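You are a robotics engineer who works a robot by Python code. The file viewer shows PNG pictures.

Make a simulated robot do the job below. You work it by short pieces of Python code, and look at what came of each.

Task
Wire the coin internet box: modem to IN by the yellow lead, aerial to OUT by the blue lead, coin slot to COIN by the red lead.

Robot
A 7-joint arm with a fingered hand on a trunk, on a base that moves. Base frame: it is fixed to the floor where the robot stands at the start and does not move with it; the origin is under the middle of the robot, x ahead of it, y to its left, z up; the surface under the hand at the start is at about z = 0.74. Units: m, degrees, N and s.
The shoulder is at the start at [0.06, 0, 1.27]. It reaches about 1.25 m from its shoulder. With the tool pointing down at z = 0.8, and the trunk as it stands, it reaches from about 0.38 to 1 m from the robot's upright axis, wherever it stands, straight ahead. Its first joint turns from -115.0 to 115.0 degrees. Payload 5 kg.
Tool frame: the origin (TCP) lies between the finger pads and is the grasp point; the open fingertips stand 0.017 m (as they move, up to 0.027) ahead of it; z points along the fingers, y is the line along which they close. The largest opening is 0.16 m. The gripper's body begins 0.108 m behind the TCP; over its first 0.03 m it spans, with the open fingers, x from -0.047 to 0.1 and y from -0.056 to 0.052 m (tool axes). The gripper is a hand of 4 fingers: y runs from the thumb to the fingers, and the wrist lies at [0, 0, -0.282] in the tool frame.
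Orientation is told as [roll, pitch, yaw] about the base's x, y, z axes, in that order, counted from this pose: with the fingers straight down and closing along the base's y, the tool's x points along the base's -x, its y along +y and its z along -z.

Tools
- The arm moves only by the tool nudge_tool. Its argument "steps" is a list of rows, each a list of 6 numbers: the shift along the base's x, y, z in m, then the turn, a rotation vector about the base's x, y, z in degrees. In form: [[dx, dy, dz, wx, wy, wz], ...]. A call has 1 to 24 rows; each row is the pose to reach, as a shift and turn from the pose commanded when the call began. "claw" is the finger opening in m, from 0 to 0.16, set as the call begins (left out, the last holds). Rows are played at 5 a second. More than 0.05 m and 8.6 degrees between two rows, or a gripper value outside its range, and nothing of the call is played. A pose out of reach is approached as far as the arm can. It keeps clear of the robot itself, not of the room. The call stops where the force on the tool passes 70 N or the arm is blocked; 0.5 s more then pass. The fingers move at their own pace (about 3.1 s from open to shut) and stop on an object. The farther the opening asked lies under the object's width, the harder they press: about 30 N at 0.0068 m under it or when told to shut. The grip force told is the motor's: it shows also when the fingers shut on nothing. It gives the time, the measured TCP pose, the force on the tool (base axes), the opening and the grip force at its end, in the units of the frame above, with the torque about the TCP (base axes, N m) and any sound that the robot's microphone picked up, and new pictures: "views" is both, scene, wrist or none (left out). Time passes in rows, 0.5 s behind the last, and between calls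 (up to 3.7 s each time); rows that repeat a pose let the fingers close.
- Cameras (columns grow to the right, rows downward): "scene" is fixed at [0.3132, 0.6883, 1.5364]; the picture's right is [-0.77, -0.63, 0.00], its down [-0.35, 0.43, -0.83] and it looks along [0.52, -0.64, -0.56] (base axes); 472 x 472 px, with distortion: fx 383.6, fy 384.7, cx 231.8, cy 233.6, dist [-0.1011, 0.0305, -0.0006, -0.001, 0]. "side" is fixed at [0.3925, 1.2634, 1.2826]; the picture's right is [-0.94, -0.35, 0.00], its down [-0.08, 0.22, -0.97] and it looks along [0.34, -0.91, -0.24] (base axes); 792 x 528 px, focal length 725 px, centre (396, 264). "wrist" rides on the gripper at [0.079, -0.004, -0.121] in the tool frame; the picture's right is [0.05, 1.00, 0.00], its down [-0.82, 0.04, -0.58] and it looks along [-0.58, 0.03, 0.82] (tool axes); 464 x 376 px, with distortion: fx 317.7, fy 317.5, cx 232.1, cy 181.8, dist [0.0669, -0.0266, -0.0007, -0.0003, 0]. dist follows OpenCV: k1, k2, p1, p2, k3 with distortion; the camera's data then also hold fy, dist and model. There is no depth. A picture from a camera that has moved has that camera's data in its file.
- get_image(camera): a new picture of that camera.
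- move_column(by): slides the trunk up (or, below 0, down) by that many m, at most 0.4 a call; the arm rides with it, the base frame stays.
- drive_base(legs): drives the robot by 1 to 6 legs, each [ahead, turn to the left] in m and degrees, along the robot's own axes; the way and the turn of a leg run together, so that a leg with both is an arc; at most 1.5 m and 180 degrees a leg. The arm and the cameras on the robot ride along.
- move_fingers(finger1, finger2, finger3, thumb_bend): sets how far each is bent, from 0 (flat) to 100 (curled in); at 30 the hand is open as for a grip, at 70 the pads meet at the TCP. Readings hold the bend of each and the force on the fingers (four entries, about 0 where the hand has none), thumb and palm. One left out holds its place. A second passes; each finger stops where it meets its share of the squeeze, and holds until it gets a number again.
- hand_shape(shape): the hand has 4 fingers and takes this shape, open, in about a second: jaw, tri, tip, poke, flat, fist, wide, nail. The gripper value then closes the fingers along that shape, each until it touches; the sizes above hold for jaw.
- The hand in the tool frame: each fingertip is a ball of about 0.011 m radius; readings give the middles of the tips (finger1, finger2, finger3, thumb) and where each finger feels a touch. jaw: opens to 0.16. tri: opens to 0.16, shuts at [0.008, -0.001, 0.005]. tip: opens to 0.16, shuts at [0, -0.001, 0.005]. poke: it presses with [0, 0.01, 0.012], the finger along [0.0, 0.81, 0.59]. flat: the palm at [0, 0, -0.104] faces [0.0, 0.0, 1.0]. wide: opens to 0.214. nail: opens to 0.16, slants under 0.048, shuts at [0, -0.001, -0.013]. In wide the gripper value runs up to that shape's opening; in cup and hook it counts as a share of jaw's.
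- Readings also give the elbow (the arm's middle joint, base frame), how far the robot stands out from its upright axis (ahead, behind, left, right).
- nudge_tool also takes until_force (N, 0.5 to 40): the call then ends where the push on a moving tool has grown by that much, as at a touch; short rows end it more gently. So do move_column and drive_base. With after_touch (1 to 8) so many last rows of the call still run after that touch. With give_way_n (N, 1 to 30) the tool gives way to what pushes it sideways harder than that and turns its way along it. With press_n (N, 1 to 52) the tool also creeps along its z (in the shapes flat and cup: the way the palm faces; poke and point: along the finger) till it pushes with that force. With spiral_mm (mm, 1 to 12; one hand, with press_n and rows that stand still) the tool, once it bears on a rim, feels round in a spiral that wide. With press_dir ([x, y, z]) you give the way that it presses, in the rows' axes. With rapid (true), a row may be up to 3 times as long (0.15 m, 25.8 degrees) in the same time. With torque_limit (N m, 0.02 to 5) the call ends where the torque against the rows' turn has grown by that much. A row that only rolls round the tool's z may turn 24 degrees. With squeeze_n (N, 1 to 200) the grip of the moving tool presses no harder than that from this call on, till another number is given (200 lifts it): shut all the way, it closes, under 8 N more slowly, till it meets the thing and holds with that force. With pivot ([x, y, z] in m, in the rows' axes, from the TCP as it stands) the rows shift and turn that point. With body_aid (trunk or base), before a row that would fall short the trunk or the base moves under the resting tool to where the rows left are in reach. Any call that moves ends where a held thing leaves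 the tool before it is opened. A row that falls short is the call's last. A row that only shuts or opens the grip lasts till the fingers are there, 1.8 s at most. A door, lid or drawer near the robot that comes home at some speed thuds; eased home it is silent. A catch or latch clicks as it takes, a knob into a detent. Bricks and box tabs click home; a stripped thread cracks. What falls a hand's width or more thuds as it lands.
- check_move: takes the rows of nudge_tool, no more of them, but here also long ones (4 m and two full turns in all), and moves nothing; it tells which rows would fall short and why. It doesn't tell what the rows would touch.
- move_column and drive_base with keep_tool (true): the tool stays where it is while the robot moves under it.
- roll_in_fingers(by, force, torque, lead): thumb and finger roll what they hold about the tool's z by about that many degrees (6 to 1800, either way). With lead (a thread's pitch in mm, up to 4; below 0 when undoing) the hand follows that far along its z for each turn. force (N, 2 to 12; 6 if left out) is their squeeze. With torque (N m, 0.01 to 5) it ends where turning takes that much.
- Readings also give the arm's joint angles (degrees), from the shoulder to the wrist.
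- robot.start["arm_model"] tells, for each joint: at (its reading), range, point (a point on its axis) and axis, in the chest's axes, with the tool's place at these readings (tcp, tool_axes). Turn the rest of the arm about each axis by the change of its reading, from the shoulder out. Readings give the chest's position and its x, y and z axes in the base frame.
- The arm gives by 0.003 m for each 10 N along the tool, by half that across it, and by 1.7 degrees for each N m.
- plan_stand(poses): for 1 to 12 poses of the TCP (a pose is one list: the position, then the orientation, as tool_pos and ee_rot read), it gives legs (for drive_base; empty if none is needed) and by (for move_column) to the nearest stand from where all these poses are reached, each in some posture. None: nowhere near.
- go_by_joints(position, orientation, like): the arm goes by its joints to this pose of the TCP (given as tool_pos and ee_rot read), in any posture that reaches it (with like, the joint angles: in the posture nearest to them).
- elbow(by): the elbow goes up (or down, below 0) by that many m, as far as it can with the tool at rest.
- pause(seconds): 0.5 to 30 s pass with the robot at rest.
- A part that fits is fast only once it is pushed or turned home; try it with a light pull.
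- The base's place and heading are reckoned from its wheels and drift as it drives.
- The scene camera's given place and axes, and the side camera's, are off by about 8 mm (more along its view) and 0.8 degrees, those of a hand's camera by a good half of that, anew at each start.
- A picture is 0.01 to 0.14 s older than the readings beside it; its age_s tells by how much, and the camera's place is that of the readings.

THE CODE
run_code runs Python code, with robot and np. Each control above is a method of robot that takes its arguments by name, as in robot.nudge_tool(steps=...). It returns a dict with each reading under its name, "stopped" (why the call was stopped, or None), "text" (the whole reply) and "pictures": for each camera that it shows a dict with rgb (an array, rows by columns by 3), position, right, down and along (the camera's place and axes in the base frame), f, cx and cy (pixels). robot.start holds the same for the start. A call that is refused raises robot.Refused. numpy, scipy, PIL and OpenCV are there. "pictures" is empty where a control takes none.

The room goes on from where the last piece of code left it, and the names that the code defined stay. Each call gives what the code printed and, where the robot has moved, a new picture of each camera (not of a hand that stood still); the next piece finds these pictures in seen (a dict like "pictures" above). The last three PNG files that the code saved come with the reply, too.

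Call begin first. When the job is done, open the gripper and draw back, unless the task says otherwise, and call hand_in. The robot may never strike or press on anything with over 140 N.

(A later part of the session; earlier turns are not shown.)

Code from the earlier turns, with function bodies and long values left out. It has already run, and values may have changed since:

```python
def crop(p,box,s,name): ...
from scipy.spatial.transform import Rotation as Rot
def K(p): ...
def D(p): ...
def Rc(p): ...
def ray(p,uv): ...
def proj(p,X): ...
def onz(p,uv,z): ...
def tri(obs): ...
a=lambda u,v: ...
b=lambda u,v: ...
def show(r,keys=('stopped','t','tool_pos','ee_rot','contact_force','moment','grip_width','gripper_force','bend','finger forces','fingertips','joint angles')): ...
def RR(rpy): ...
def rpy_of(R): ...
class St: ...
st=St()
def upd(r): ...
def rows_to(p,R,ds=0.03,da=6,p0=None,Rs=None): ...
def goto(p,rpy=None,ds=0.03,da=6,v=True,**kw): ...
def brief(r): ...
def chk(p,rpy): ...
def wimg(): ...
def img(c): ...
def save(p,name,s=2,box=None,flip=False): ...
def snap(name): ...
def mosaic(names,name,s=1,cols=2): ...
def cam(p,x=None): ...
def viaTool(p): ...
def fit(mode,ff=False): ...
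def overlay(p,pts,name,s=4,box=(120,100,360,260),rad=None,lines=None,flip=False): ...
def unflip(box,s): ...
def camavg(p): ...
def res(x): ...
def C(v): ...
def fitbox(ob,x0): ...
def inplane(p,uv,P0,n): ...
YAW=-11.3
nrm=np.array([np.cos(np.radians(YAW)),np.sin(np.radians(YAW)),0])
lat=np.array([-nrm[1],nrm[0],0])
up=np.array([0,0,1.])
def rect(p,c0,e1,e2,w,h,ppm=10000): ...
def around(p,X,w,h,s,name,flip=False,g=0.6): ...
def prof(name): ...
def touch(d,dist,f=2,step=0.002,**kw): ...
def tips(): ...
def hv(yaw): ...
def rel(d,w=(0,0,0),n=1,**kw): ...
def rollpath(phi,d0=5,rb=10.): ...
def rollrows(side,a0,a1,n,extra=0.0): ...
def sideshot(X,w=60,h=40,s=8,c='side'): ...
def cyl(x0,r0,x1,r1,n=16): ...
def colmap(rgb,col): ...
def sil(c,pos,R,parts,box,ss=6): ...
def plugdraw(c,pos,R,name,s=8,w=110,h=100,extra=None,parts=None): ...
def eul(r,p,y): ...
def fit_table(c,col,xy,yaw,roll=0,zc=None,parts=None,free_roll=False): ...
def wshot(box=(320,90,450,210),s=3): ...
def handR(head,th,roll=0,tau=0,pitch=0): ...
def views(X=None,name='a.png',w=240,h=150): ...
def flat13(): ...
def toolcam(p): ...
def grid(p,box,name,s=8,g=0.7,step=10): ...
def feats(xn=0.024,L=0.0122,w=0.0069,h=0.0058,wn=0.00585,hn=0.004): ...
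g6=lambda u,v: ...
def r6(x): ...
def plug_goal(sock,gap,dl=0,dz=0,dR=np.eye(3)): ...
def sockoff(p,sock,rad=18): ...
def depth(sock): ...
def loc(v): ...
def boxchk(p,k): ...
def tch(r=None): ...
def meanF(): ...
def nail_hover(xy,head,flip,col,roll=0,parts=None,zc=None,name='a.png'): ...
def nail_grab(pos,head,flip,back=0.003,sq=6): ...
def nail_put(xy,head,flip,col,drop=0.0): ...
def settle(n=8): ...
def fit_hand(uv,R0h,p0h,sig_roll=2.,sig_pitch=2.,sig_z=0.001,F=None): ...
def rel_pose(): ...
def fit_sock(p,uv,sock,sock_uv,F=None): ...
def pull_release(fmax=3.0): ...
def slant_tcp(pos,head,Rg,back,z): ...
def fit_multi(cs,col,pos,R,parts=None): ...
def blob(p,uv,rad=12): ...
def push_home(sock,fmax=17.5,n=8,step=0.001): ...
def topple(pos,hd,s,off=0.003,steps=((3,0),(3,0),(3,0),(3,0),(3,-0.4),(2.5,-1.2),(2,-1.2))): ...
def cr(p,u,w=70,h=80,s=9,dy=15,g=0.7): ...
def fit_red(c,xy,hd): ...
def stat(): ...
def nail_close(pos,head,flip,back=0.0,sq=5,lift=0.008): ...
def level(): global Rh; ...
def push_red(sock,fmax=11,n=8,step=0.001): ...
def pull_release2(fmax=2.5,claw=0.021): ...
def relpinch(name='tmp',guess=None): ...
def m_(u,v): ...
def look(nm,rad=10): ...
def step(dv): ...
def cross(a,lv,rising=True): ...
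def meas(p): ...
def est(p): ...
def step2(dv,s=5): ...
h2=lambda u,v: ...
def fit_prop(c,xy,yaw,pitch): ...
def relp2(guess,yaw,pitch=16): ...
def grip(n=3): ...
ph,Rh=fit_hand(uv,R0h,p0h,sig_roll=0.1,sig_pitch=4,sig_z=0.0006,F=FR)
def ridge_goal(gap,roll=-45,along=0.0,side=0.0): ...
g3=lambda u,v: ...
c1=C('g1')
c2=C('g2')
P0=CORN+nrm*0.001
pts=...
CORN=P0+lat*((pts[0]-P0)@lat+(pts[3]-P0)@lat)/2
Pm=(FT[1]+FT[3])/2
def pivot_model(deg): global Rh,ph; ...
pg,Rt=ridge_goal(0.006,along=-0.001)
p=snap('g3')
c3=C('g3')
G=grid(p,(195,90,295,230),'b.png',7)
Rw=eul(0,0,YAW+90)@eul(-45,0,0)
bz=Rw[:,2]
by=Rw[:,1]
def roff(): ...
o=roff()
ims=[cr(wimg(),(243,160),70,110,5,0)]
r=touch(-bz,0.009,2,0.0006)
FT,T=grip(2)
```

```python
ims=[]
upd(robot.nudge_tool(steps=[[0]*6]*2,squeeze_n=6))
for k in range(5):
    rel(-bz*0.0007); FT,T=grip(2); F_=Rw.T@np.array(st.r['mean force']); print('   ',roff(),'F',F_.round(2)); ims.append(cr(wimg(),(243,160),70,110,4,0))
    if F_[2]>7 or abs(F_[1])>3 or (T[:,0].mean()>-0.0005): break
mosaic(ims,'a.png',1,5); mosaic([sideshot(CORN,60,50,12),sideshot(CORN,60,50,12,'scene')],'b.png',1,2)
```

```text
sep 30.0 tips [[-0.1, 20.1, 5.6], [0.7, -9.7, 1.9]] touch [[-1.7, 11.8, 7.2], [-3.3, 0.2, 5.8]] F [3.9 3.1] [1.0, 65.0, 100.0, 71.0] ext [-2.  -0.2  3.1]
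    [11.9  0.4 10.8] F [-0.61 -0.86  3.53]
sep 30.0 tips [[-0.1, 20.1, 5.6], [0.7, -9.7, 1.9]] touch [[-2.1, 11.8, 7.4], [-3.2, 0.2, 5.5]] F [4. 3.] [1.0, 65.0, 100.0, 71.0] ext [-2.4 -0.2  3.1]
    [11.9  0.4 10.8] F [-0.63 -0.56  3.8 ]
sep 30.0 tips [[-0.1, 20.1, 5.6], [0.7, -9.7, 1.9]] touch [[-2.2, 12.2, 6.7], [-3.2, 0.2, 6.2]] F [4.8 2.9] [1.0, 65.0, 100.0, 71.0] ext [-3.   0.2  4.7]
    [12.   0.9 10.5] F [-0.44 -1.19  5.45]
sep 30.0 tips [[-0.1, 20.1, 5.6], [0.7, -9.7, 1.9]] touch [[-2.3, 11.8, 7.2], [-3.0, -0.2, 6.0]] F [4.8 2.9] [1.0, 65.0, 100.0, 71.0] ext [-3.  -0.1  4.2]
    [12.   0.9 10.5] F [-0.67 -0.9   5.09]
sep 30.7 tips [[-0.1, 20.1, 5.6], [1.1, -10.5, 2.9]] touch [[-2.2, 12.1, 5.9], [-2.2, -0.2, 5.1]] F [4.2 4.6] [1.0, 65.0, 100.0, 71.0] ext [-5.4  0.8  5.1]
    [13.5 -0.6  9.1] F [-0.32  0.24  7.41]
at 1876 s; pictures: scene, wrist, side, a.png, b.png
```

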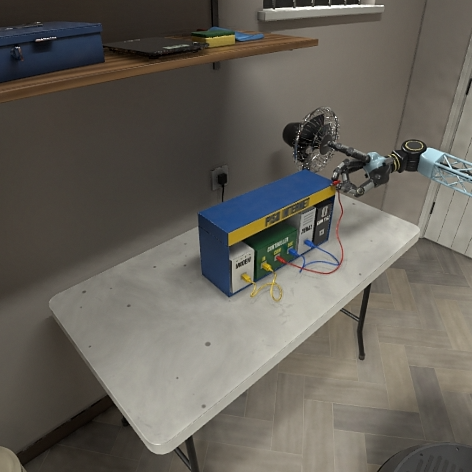

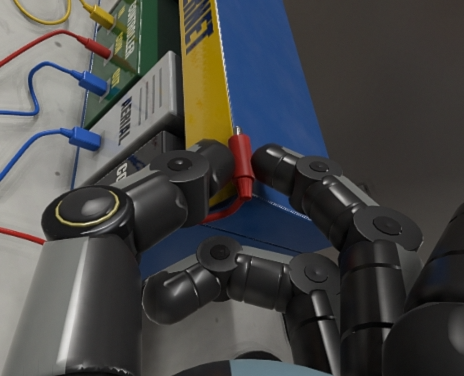

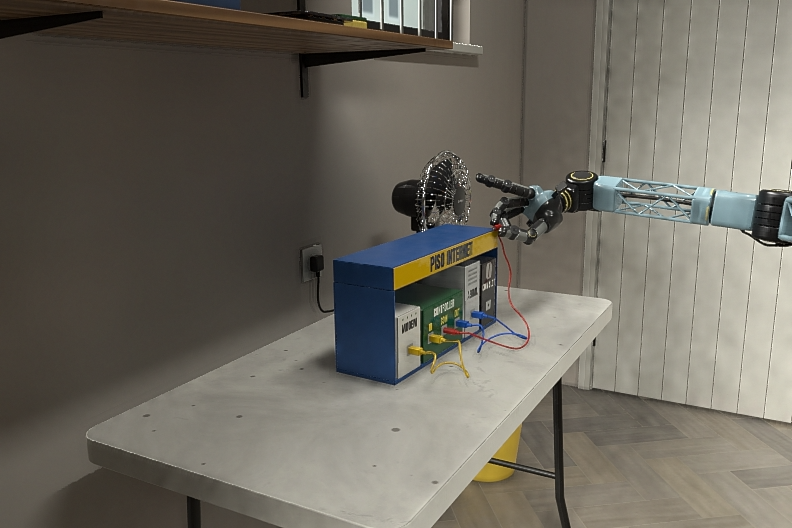

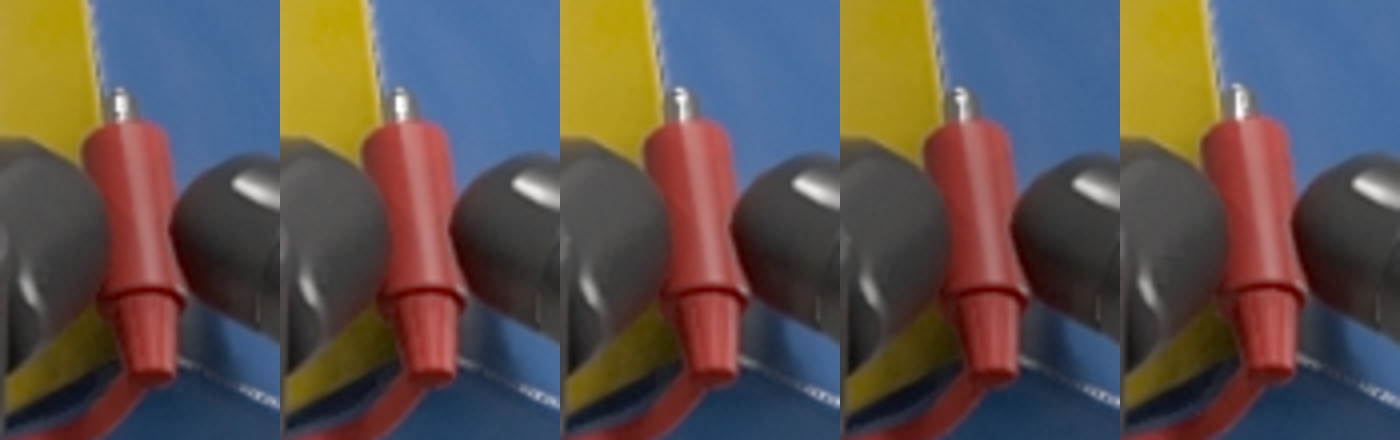

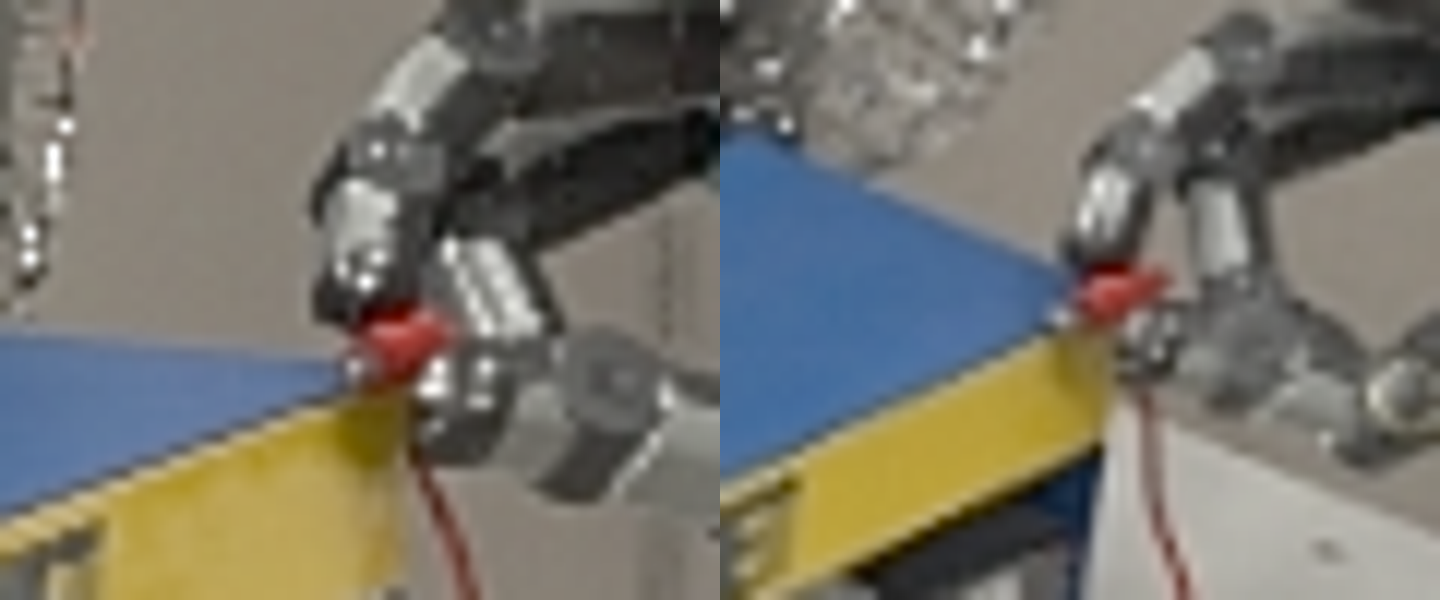

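```python
ims=[]
upd(robot.nudge_tool(steps=[[0]*6]*3,squeeze_n=3.5)); FT,T=grip(2); print('   ',roff(),(Rw.T@np.array(st.r['mean force'])).round(2)); ims.append(cr(wimg(),(243,160),70,110,4,0))
for k in range(4):
    if T[:,0].mean()>-0.0007: break
    rel(-bz*0.0006); FT,T=grip(3); F_=Rw.T@np.array(st.r['mean force']); print('   ',roff(),'F',F_.round(2)); ims.append(cr(wimg(),(243,160),70,110,4,0))
    if F_[2]>9 or abs(F_[1])>3: break
mosaic(ims,'a.png',1,5); mosaic([sideshot(CORN,60,50,12),sideshot(CORN,60,50,12,'scene')],'b.png',1,2)
```

```text
sep 30.7 tips [[-0.1, 20.1, 5.6], [1.1, -10.5, 2.9]] touch [[-1.8, 11.9, 6.0], [-1.8, -0.2, 5.4]] F [4.2 3.4] [1.0, 65.0, 100.0, 71.0] ext [-4.1  0.5  4.6]
    [13.5 -0.6  7.8] [-0.3  -0.35  6.2 ]
sep 30.7 tips [[-0.1, 20.1, 5.6], [1.1, -10.5, 2.9]] touch [[-0.9, 12.4, 6.1], [-0.8, -0.0, 4.9]] F [4.  3.2] [1.0, 65.0, 100.0, 71.0] ext [-3.1  0.4  4.5]
    [13.5 -0.6  7.8] F [-0.27 -0.93  5.39]
sep 30.7 tips [[-0.1, 20.1, 5.6], [1.1, -10.5, 2.9]] touch [[-0.9, 12.1, 6.1], [-0.8, 0.2, 5.1]] F [4.1 3.1] [1.0, 65.0, 100.0, 71.0] ext [-3.2  0.5  4.8]
    [13.5 -0.6  7.8] F [-0.13 -1.06  5.69]
sep 31.5 tips [[0.1, 20.7, 7.2], [1.1, -10.5, 2.9]] touch [[-0.8, 12.1, 6.3], [-1.5, -0.2, 5.5]] F [4.2 3.2] [1.0, 65.0, 100.0, 71.0] ext [-3.4  0.5  4.5]
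    [13.8 -0.1  7.3] F [-0.15 -0.76  5.59]
sep 32.1 tips [[0.0, 21.3, 7.2], [1.1, -10.5, 2.9]] touch [[-0.2, 12.1, 5.8], [0.0, -0.3, 3.9]] F [4.1 2.5] [1.0, 65.0, 100.0, 71.0] ext [-1.4 -0.2  3.9]
    [12.8 -0.9  4.9] F [-0.5  -1.79  3.73]
at 1885 s; pictures: scene, wrist, side, a.png, b.png
```

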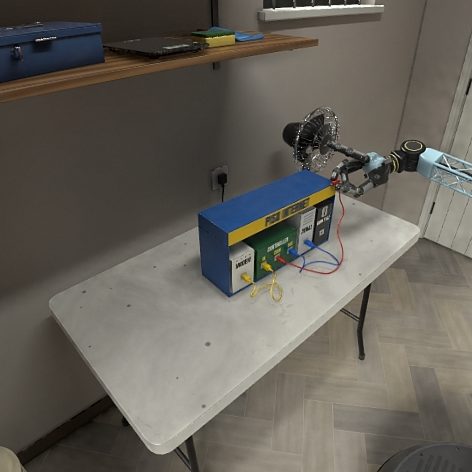

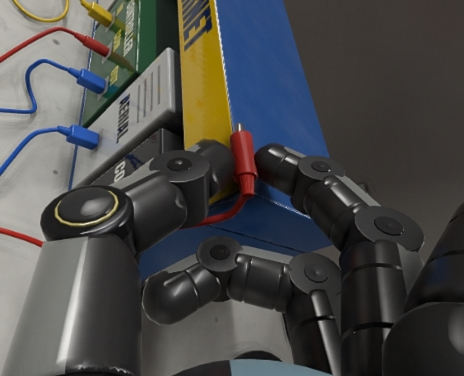

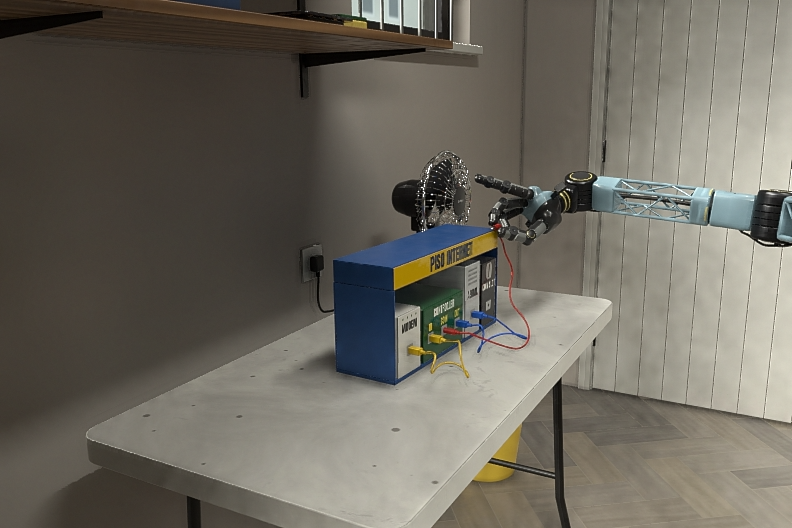

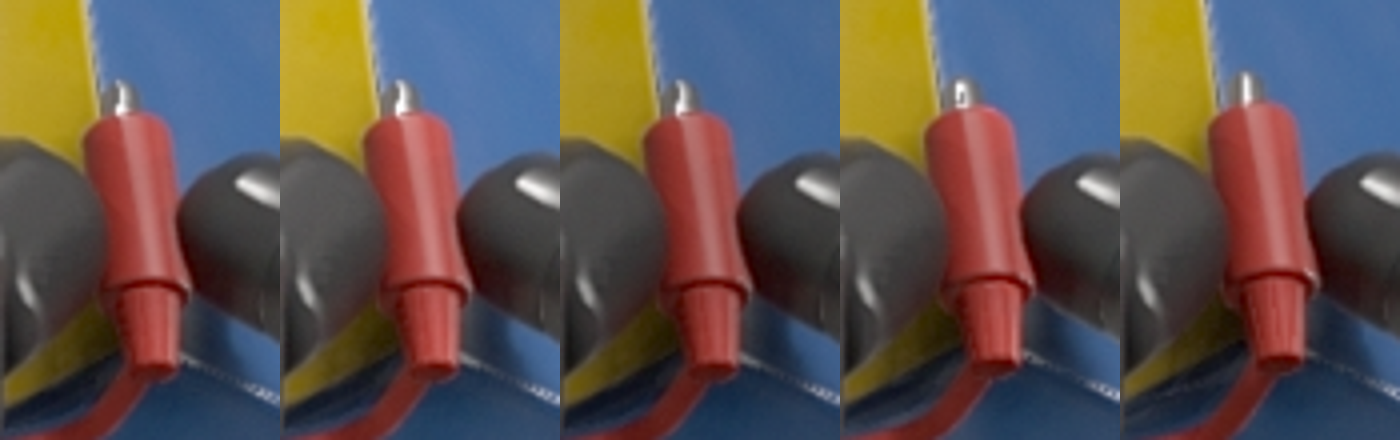

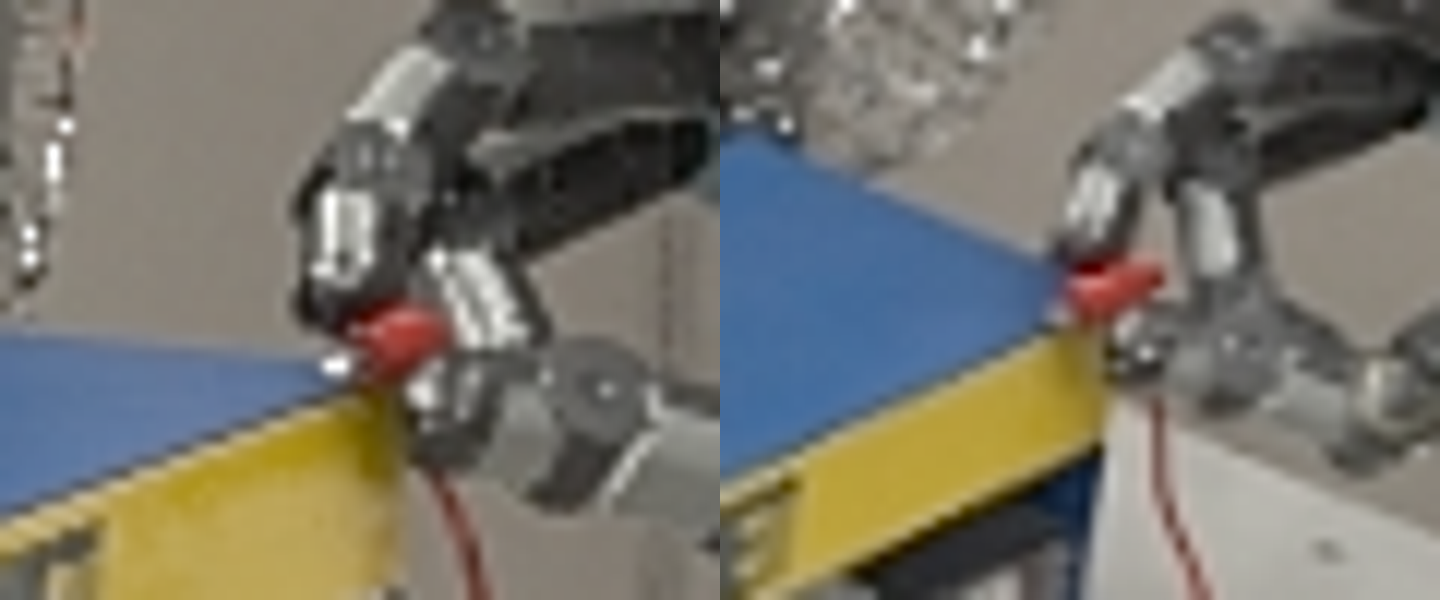

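```python
ims=[]
upd(robot.nudge_tool(steps=[[0]*6]*4,squeeze_n=14)); FT,T=grip(2); ims.append(cr(wimg(),(243,160),70,110,4,0))
Rridge=st.R.copy()
rel(bz*0.012,n=6); FT,T=grip(2); ims.append(cr(wimg(),(243,160),70,110,4,0))
upd(robot.nudge_tool(steps=[[0]*6]*4,squeeze_n=26)); FT,T=grip(4); ims.append(cr(wimg(),(243,160),70,110,4,0))
mosaic(ims,'a.png',1,5)
p=snap('h1'); G=grid(p,(200,110,285,215),'b.png',9)
```

```text
sep 32.1 tips [[0.0, 21.3, 7.2], [1.1, -10.5, 2.9]] touch [[0.3, 12.2, 6.6], [0.0, 0.1, 3.7]] F [4.2 2.6] [1.0, 65.0, 100.0, 71.0] ext [-1.8 -0.7  4.2]
sep 32.1 tips [[0.0, 21.3, 7.2], [1.1, -10.5, 2.9]] touch [[-0.2, 11.6, 5.7], [0.2, 0.2, 3.2]] F [3. 3.] [1.0, 65.0, 100.0, 70.0] ext [ 0.1  0.6 -0.3]
sep 32.1 tips [[0.0, 21.3, 7.2], [1.1, -10.5, 2.9]] touch [[0.0, 12.0, 5.9], [0.2, -0.1, 4.6]] F [2.9 3.1] [1.0, 65.0, 100.0, 70.0] ext [-0.  -0.1 -0.1]
at 1893 s; pictures: scene, wrist, side, a.png, b.png
```

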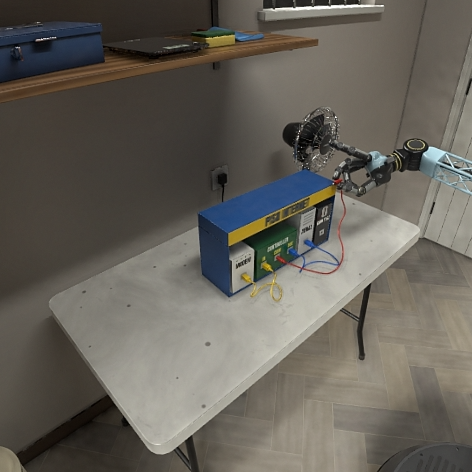

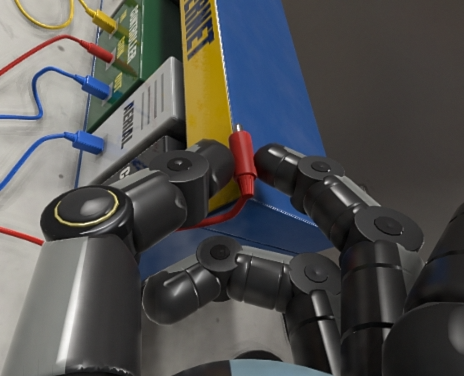

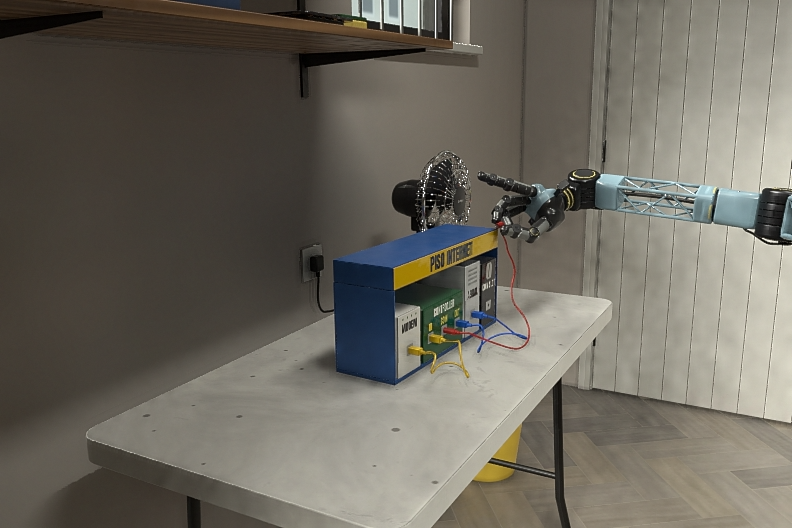

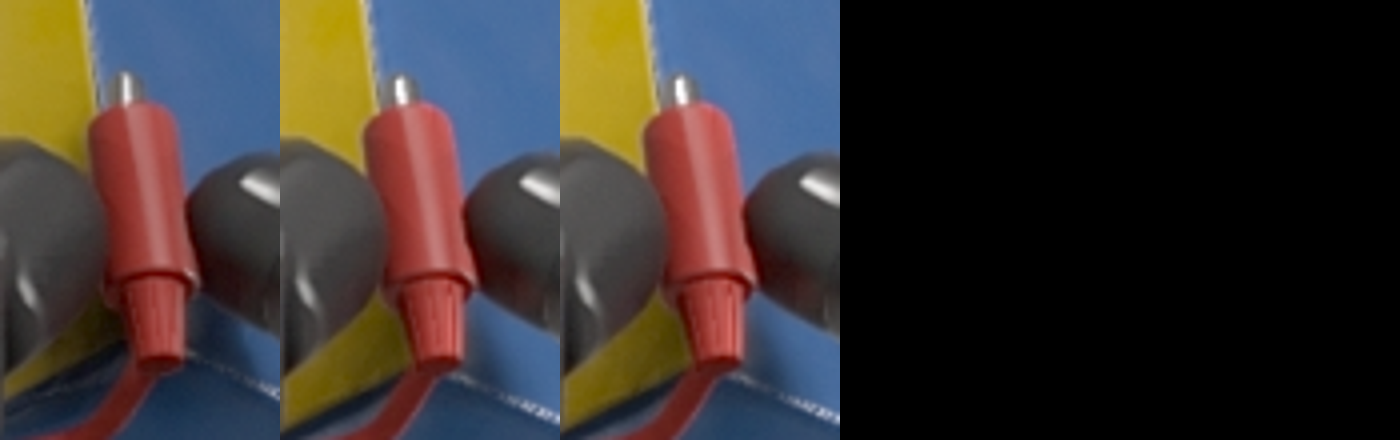

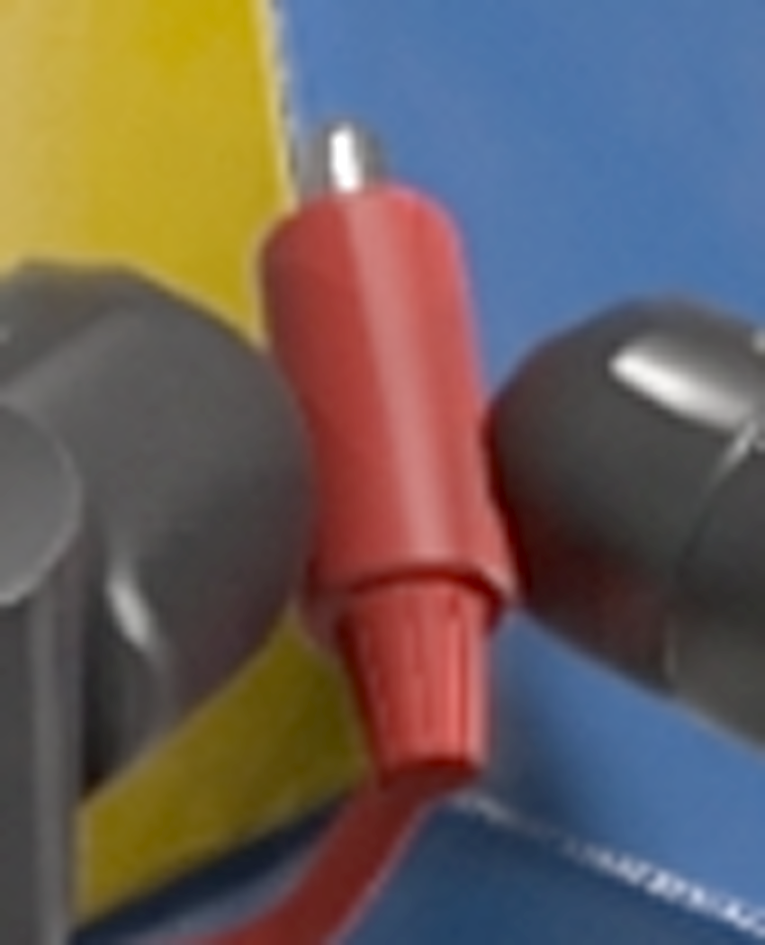

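```python
ims=[]
upd(robot.nudge_tool(steps=[[0]*6]*2,squeeze_n=16))
upd(robot.move_fingers(finger2=74,thumb_bend=73)); FT,T=grip(3); ims.append(cr(wimg(),(243,160),70,110,4,0))
upd(robot.nudge_tool(steps=[[0]*6]*2,squeeze_n=28))
upd(robot.move_fingers(finger2=76,thumb_bend=74)); FT,T=grip(4); ims.append(cr(wimg(),(243,160),70,110,4,0))
mosaic(ims,'a.png',1,5)
p=snap('h1'); G=grid(p,(200,110,285,215),'b.png',9)
```

```text
sep 30.7 tips [[0.0, 25.0, 7.5], [0.3, -4.9, 0.7]] touch [[-0.9, 17.1, 5.5], [0.0, 5.1, 4.1]] F [8.6 8.7] [1.0, 63.0, 100.0, 73.0] ext [ 0.1 -0.1 -0.3]
sep 30.1 tips [[-0.2, 27.1, 8.2], [-0.8, -2.0, 0.6]] touch [[-2.1, 20.0, 5.7], [-1.2, 6.8, 4.2]] F [13.8 13.9] [1.0, 61.0, 100.0, 74.0] ext [ 0.2  0.4 -0.2]
at 1900 s; pictures: scene, wrist, side, a.png, b.png
```

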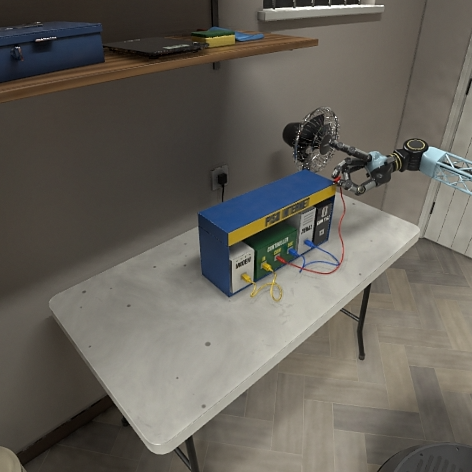

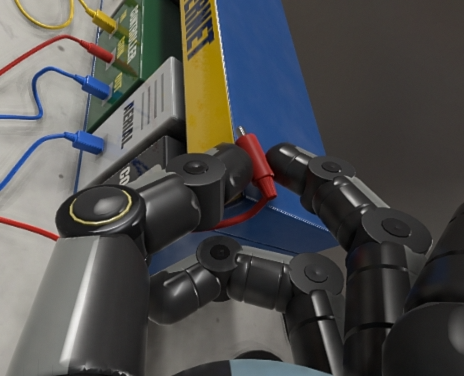

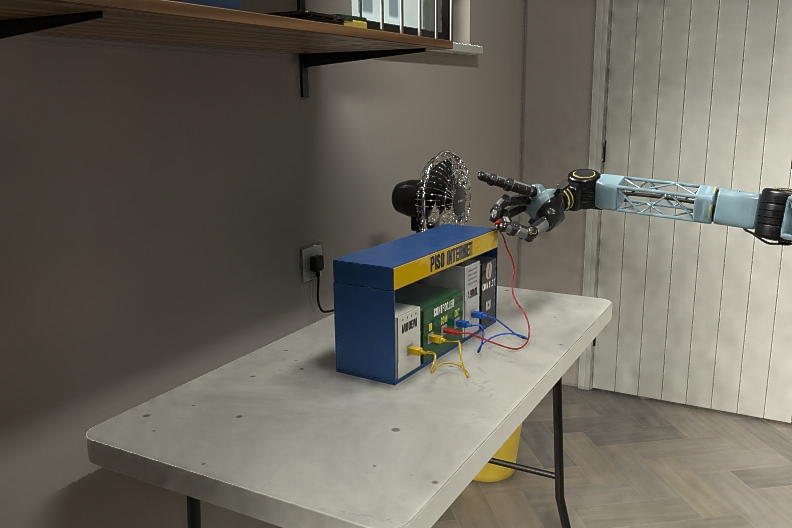

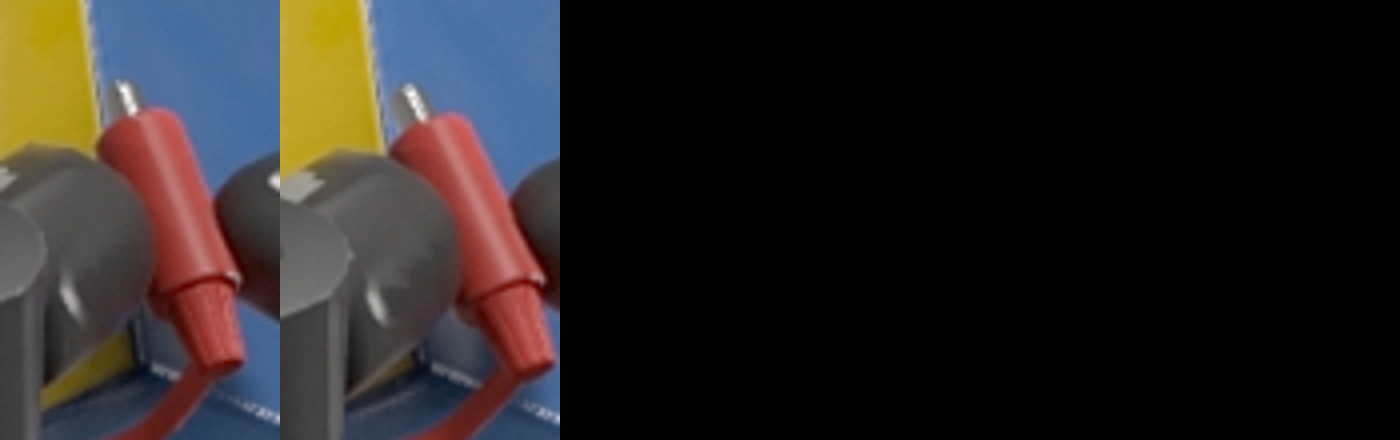

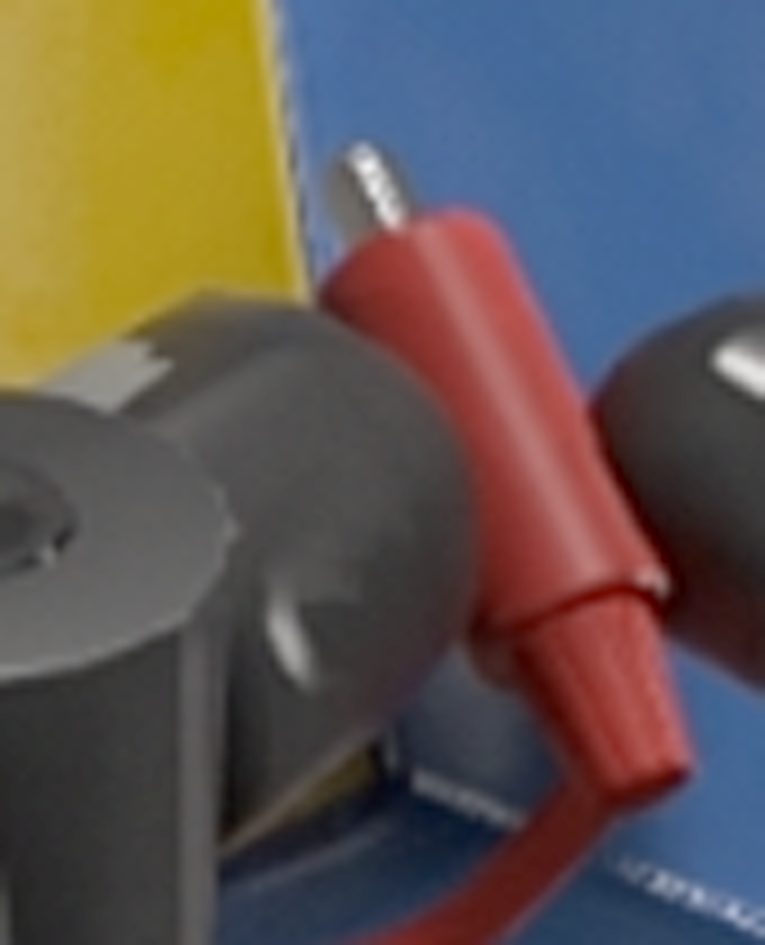

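```python
ims=[]; tb=74.0
for k in range(3):
    tb-=0.6
    upd(robot.move_fingers(thumb_bend=tb)); f1=st.r['finger forces'][1]
    upd(robot.move_fingers(finger2=76)); print(tb,'between',f1); FT,T=grip(2); ims.append(cr(wimg(),(248,160),80,110,4,0))
    if f1<4: break
mosaic(ims,'a.png',1,5)
```

```text
73.4 between 2.5
sep 22.5 tips [[-0.5, 16.5, 7.4], [0.3, -0.8, -7.0]] touch [[0.0, 0.0, 0.0], [0.0, 0.0, 0.0]] F [5.8 0. ] [1.0, 67.0, 100.0, 75.0] ext [0.2 0.  4. ]
at 1904 s; pictures: scene, wrist, side, a.png
```

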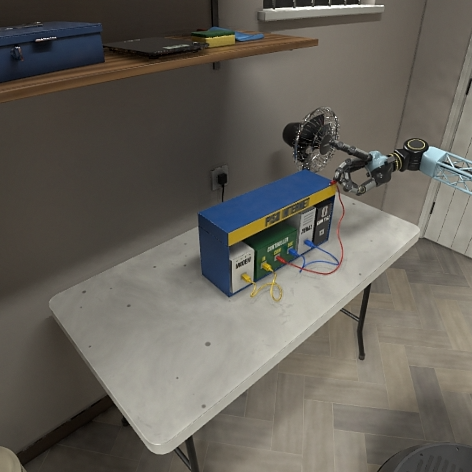

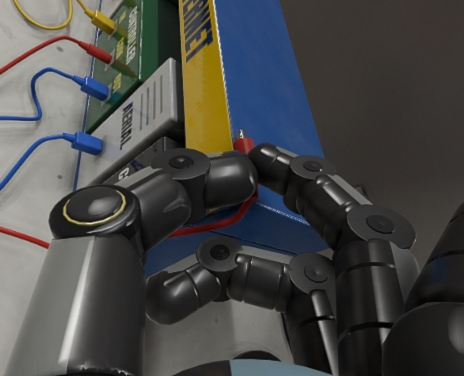

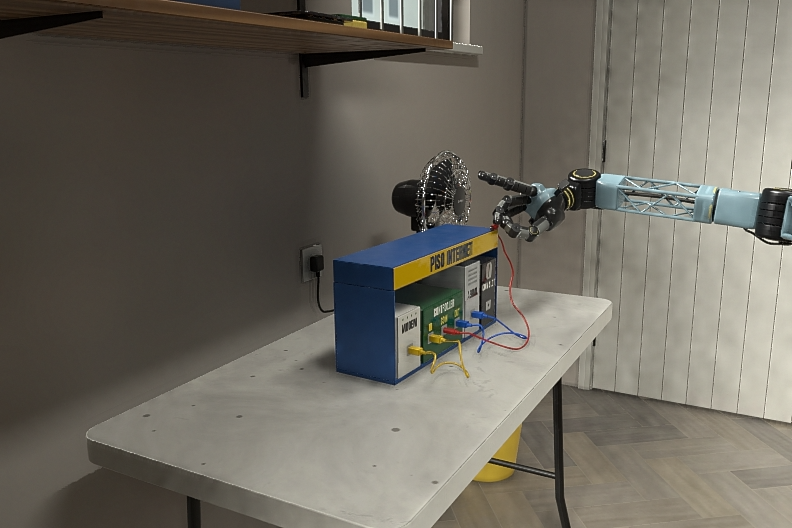

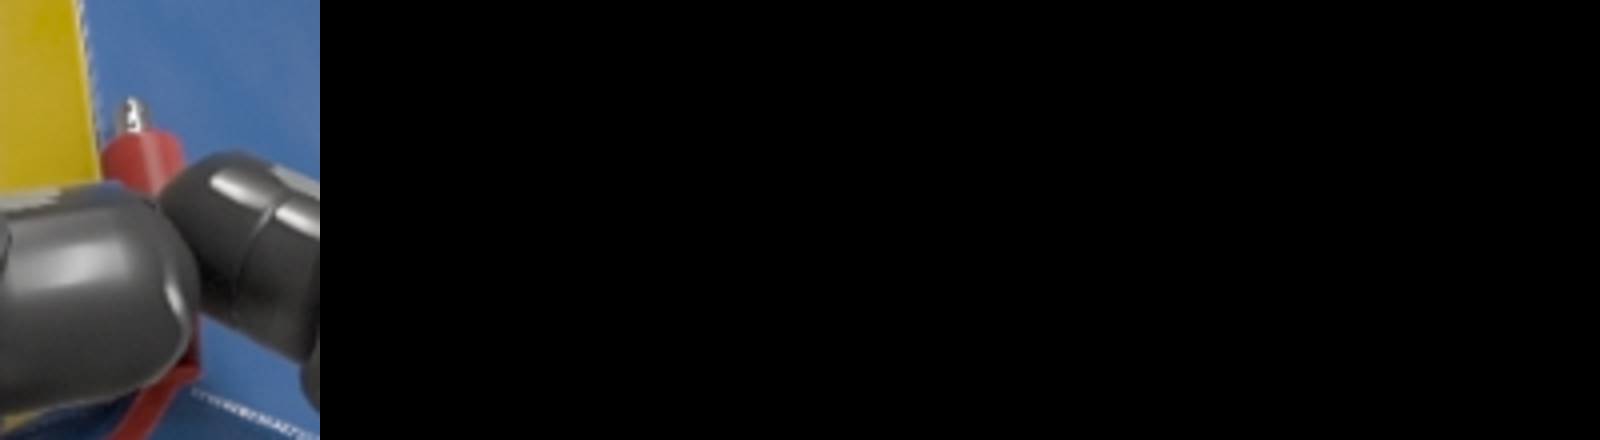

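```python
p=snap('q1'); print(st.r['text'])
def bf(X): return loc((np.array(X)-CORN)*1000)
TP=tips(); print('finger2',bf(TP[1]),'thumb',bf(TP[3]),'finger3',bf(TP[2]))
print('touch2',bf(st.p+st.R@np.array(st.r['touch'][1])))
G=grid(p,(190,110,290,230),'b.png',8)
mosaic([sideshot(CORN,60,50,12),sideshot(CORN,60,50,12,'scene')],'a.png',1,2)
c=C(p); print('ridge px',proj(c,[CORN,CORN+lat*0.04,CORN+lat*0.06]))
```

```text
t: 1904.6
tool_pos: [0.7468, -0.3869, 0.9846]
ee_rot: [72.1, 43.4, -46.2]
contact_force: [0.5, -0.4, 4.3]
mean force: [0.3, 0.09, 3.79]
moment: [0.02, -0.09, 0.02]
grip_width: 0.114
gripper_force: 3.4
shape: fingers
bend: [1.0, 67.0, 100.0, 75.0]
finger forces: [0.0, 5.8, 0.0, 0.0, 0.0, 0.0]
fingertips: [[0.0306, 0.1256, -0.0149], [-0.0005, 0.0165, 0.0074], [-0.0297, -0.0252, -0.0518], [0.0003, -0.0006, -0.0076]]
touch: [-, [-0.0046, 0.0111, 0.011], -, -]
joint angles: [84.7, 95.2, 95.7, 74.9, -22.3, 68.2, -35.3]
elbow: [0.1485, -0.4904, 1.0233]
trunk travel left (down, up): [-0.416, 0.574]
robot x, y, heading: [-0.0021, -0.0024, -0.0]
stands out: [0.823, 0.31, 0.35, 0.678]
chest position: [0.0009, 0.0002, 1.0611]
chest axes: [[1.0, 0.0, 0.0001], [0.0, 1.0, 0.0001], [-0.0001, -0.0001, 1.0]]
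finger2 [-5.04  9.51 21.38] thumb [-23.26  -1.59  13.45] finger3 [-39.31 -50.89 -14.3 ]
touch2 [-5.11 11.71 14.02]
ridge px [[239.7925 197.4939]
 [232.0002 139.6054]
 [228.6382 114.5839]]
at 1905 s; pictures: scene, wrist, side, b.png, a.png
```

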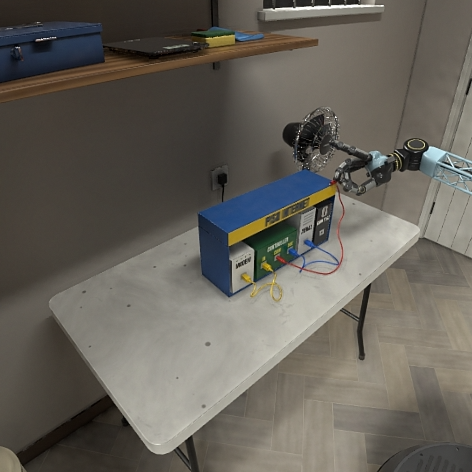

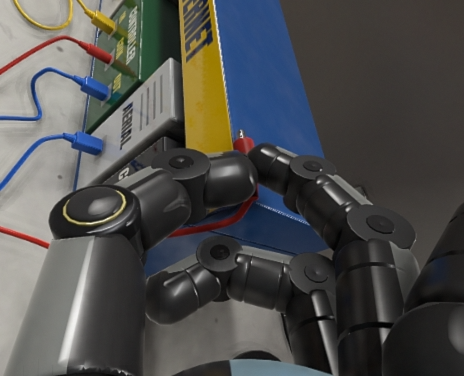

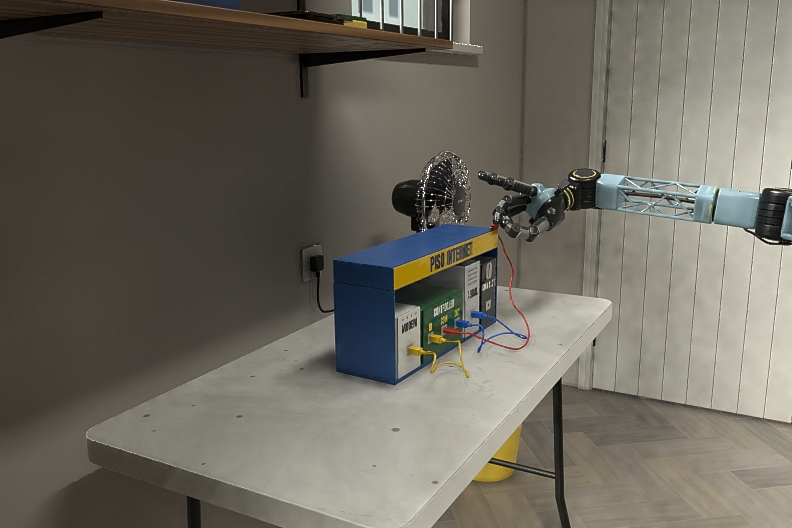

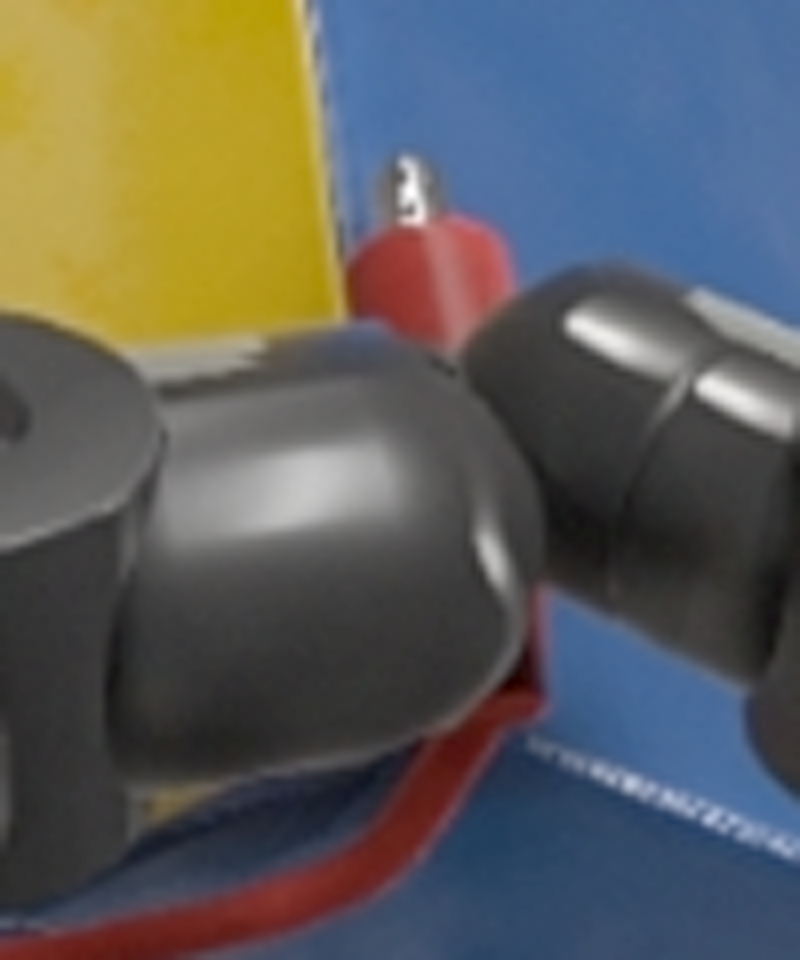

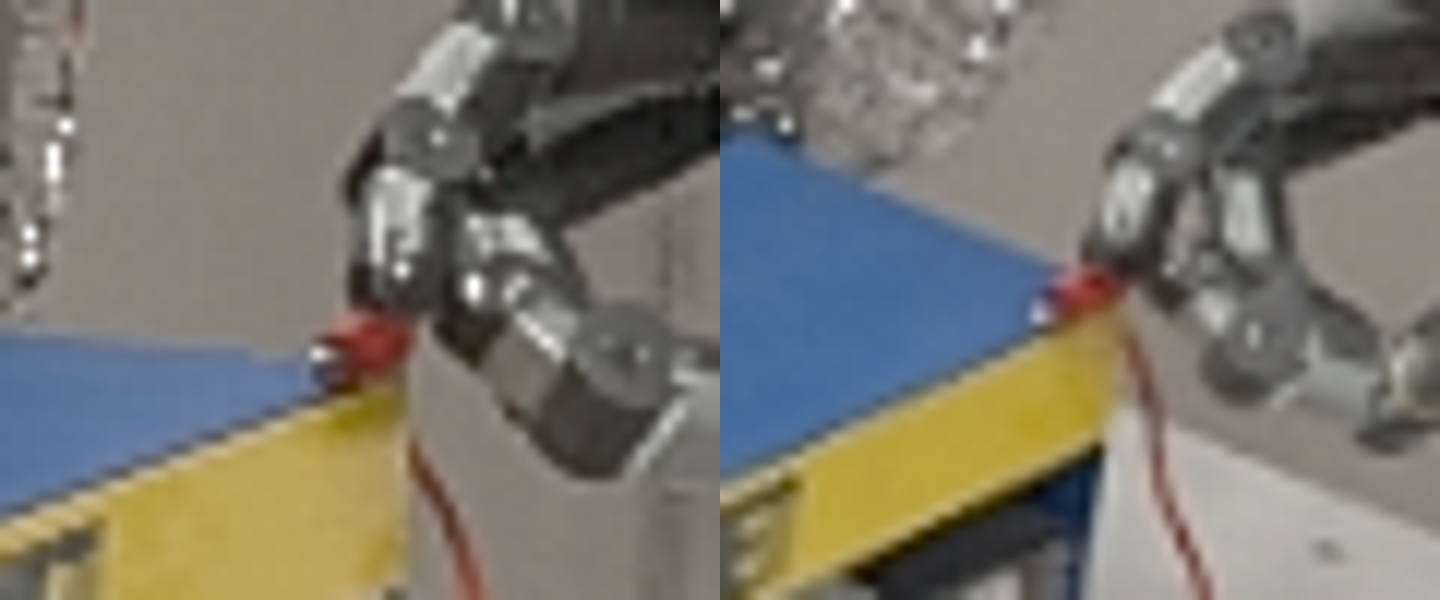

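```python
def pin(nm='tmp'):
    p=snap(nm); T2=st.r['touch']; TP=tips()
    print('F',loc(st.r['mean force']),st.r['finger forces'],st.r['bend'],'f2',bf(TP[1]),'th',bf(TP[3]),'touch',[None if t is None else bf(st.p+st.R@np.array(t)) for t in (T2[1],T2[3])])
    ims.append(cr(p,(240,165),100,120,4,0)); return loc(st.r['mean force'])
ims=[]
upd(robot.nudge_tool(steps=[[0]*6]*2,squeeze_n=6)); f=pin()
if f[2]>1.5:
    upd(robot.move_fingers(finger2=68)); f=pin()
if f[2]>1.5:
    upd(robot.move_fingers(thumb_bend=69)); f=pin('q2')
mosaic(ims,'a.png',1,4)
mosaic([sideshot(CORN,60,50,12),sideshot(CORN,60,50,12,'scene')],'b.png',1,2)
```

```text
F [-0.36 -0.32  3.34] [0.0, 3.1, 0.1, 0.0, 0.0, 0.0] [1.0, 66.0, 100.0, 74.0] f2 [-5.02  9.33 21.8 ] th [-23.41  -2.98  13.74] touch [array([-3.73,  8.87, 14.03]), None]
F [-0.97  0.12  2.19] [0.0, 2.5, 0.1, 0.1, 0.0, 0.1] [1.0, 66.0, 100.0, 74.0] f2 [-4.61  9.06 22.96] th [-23.75  -6.19  15.52] touch [array([-3.97,  7.96, 15.16]), None]
F [-0.43 -0.06  2.12] [0.0, 2.2, 0.0, 0.0, 0.1, 0.0] [1.0, 66.0, 100.0, 70.0] f2 [-4.57  8.93 22.57] th [-26.08  -3.02  10.2 ] touch [array([-1.64,  9.3 , 14.69]), None]
at 1909 s; pictures: scene, wrist, side, a.png, b.png
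```

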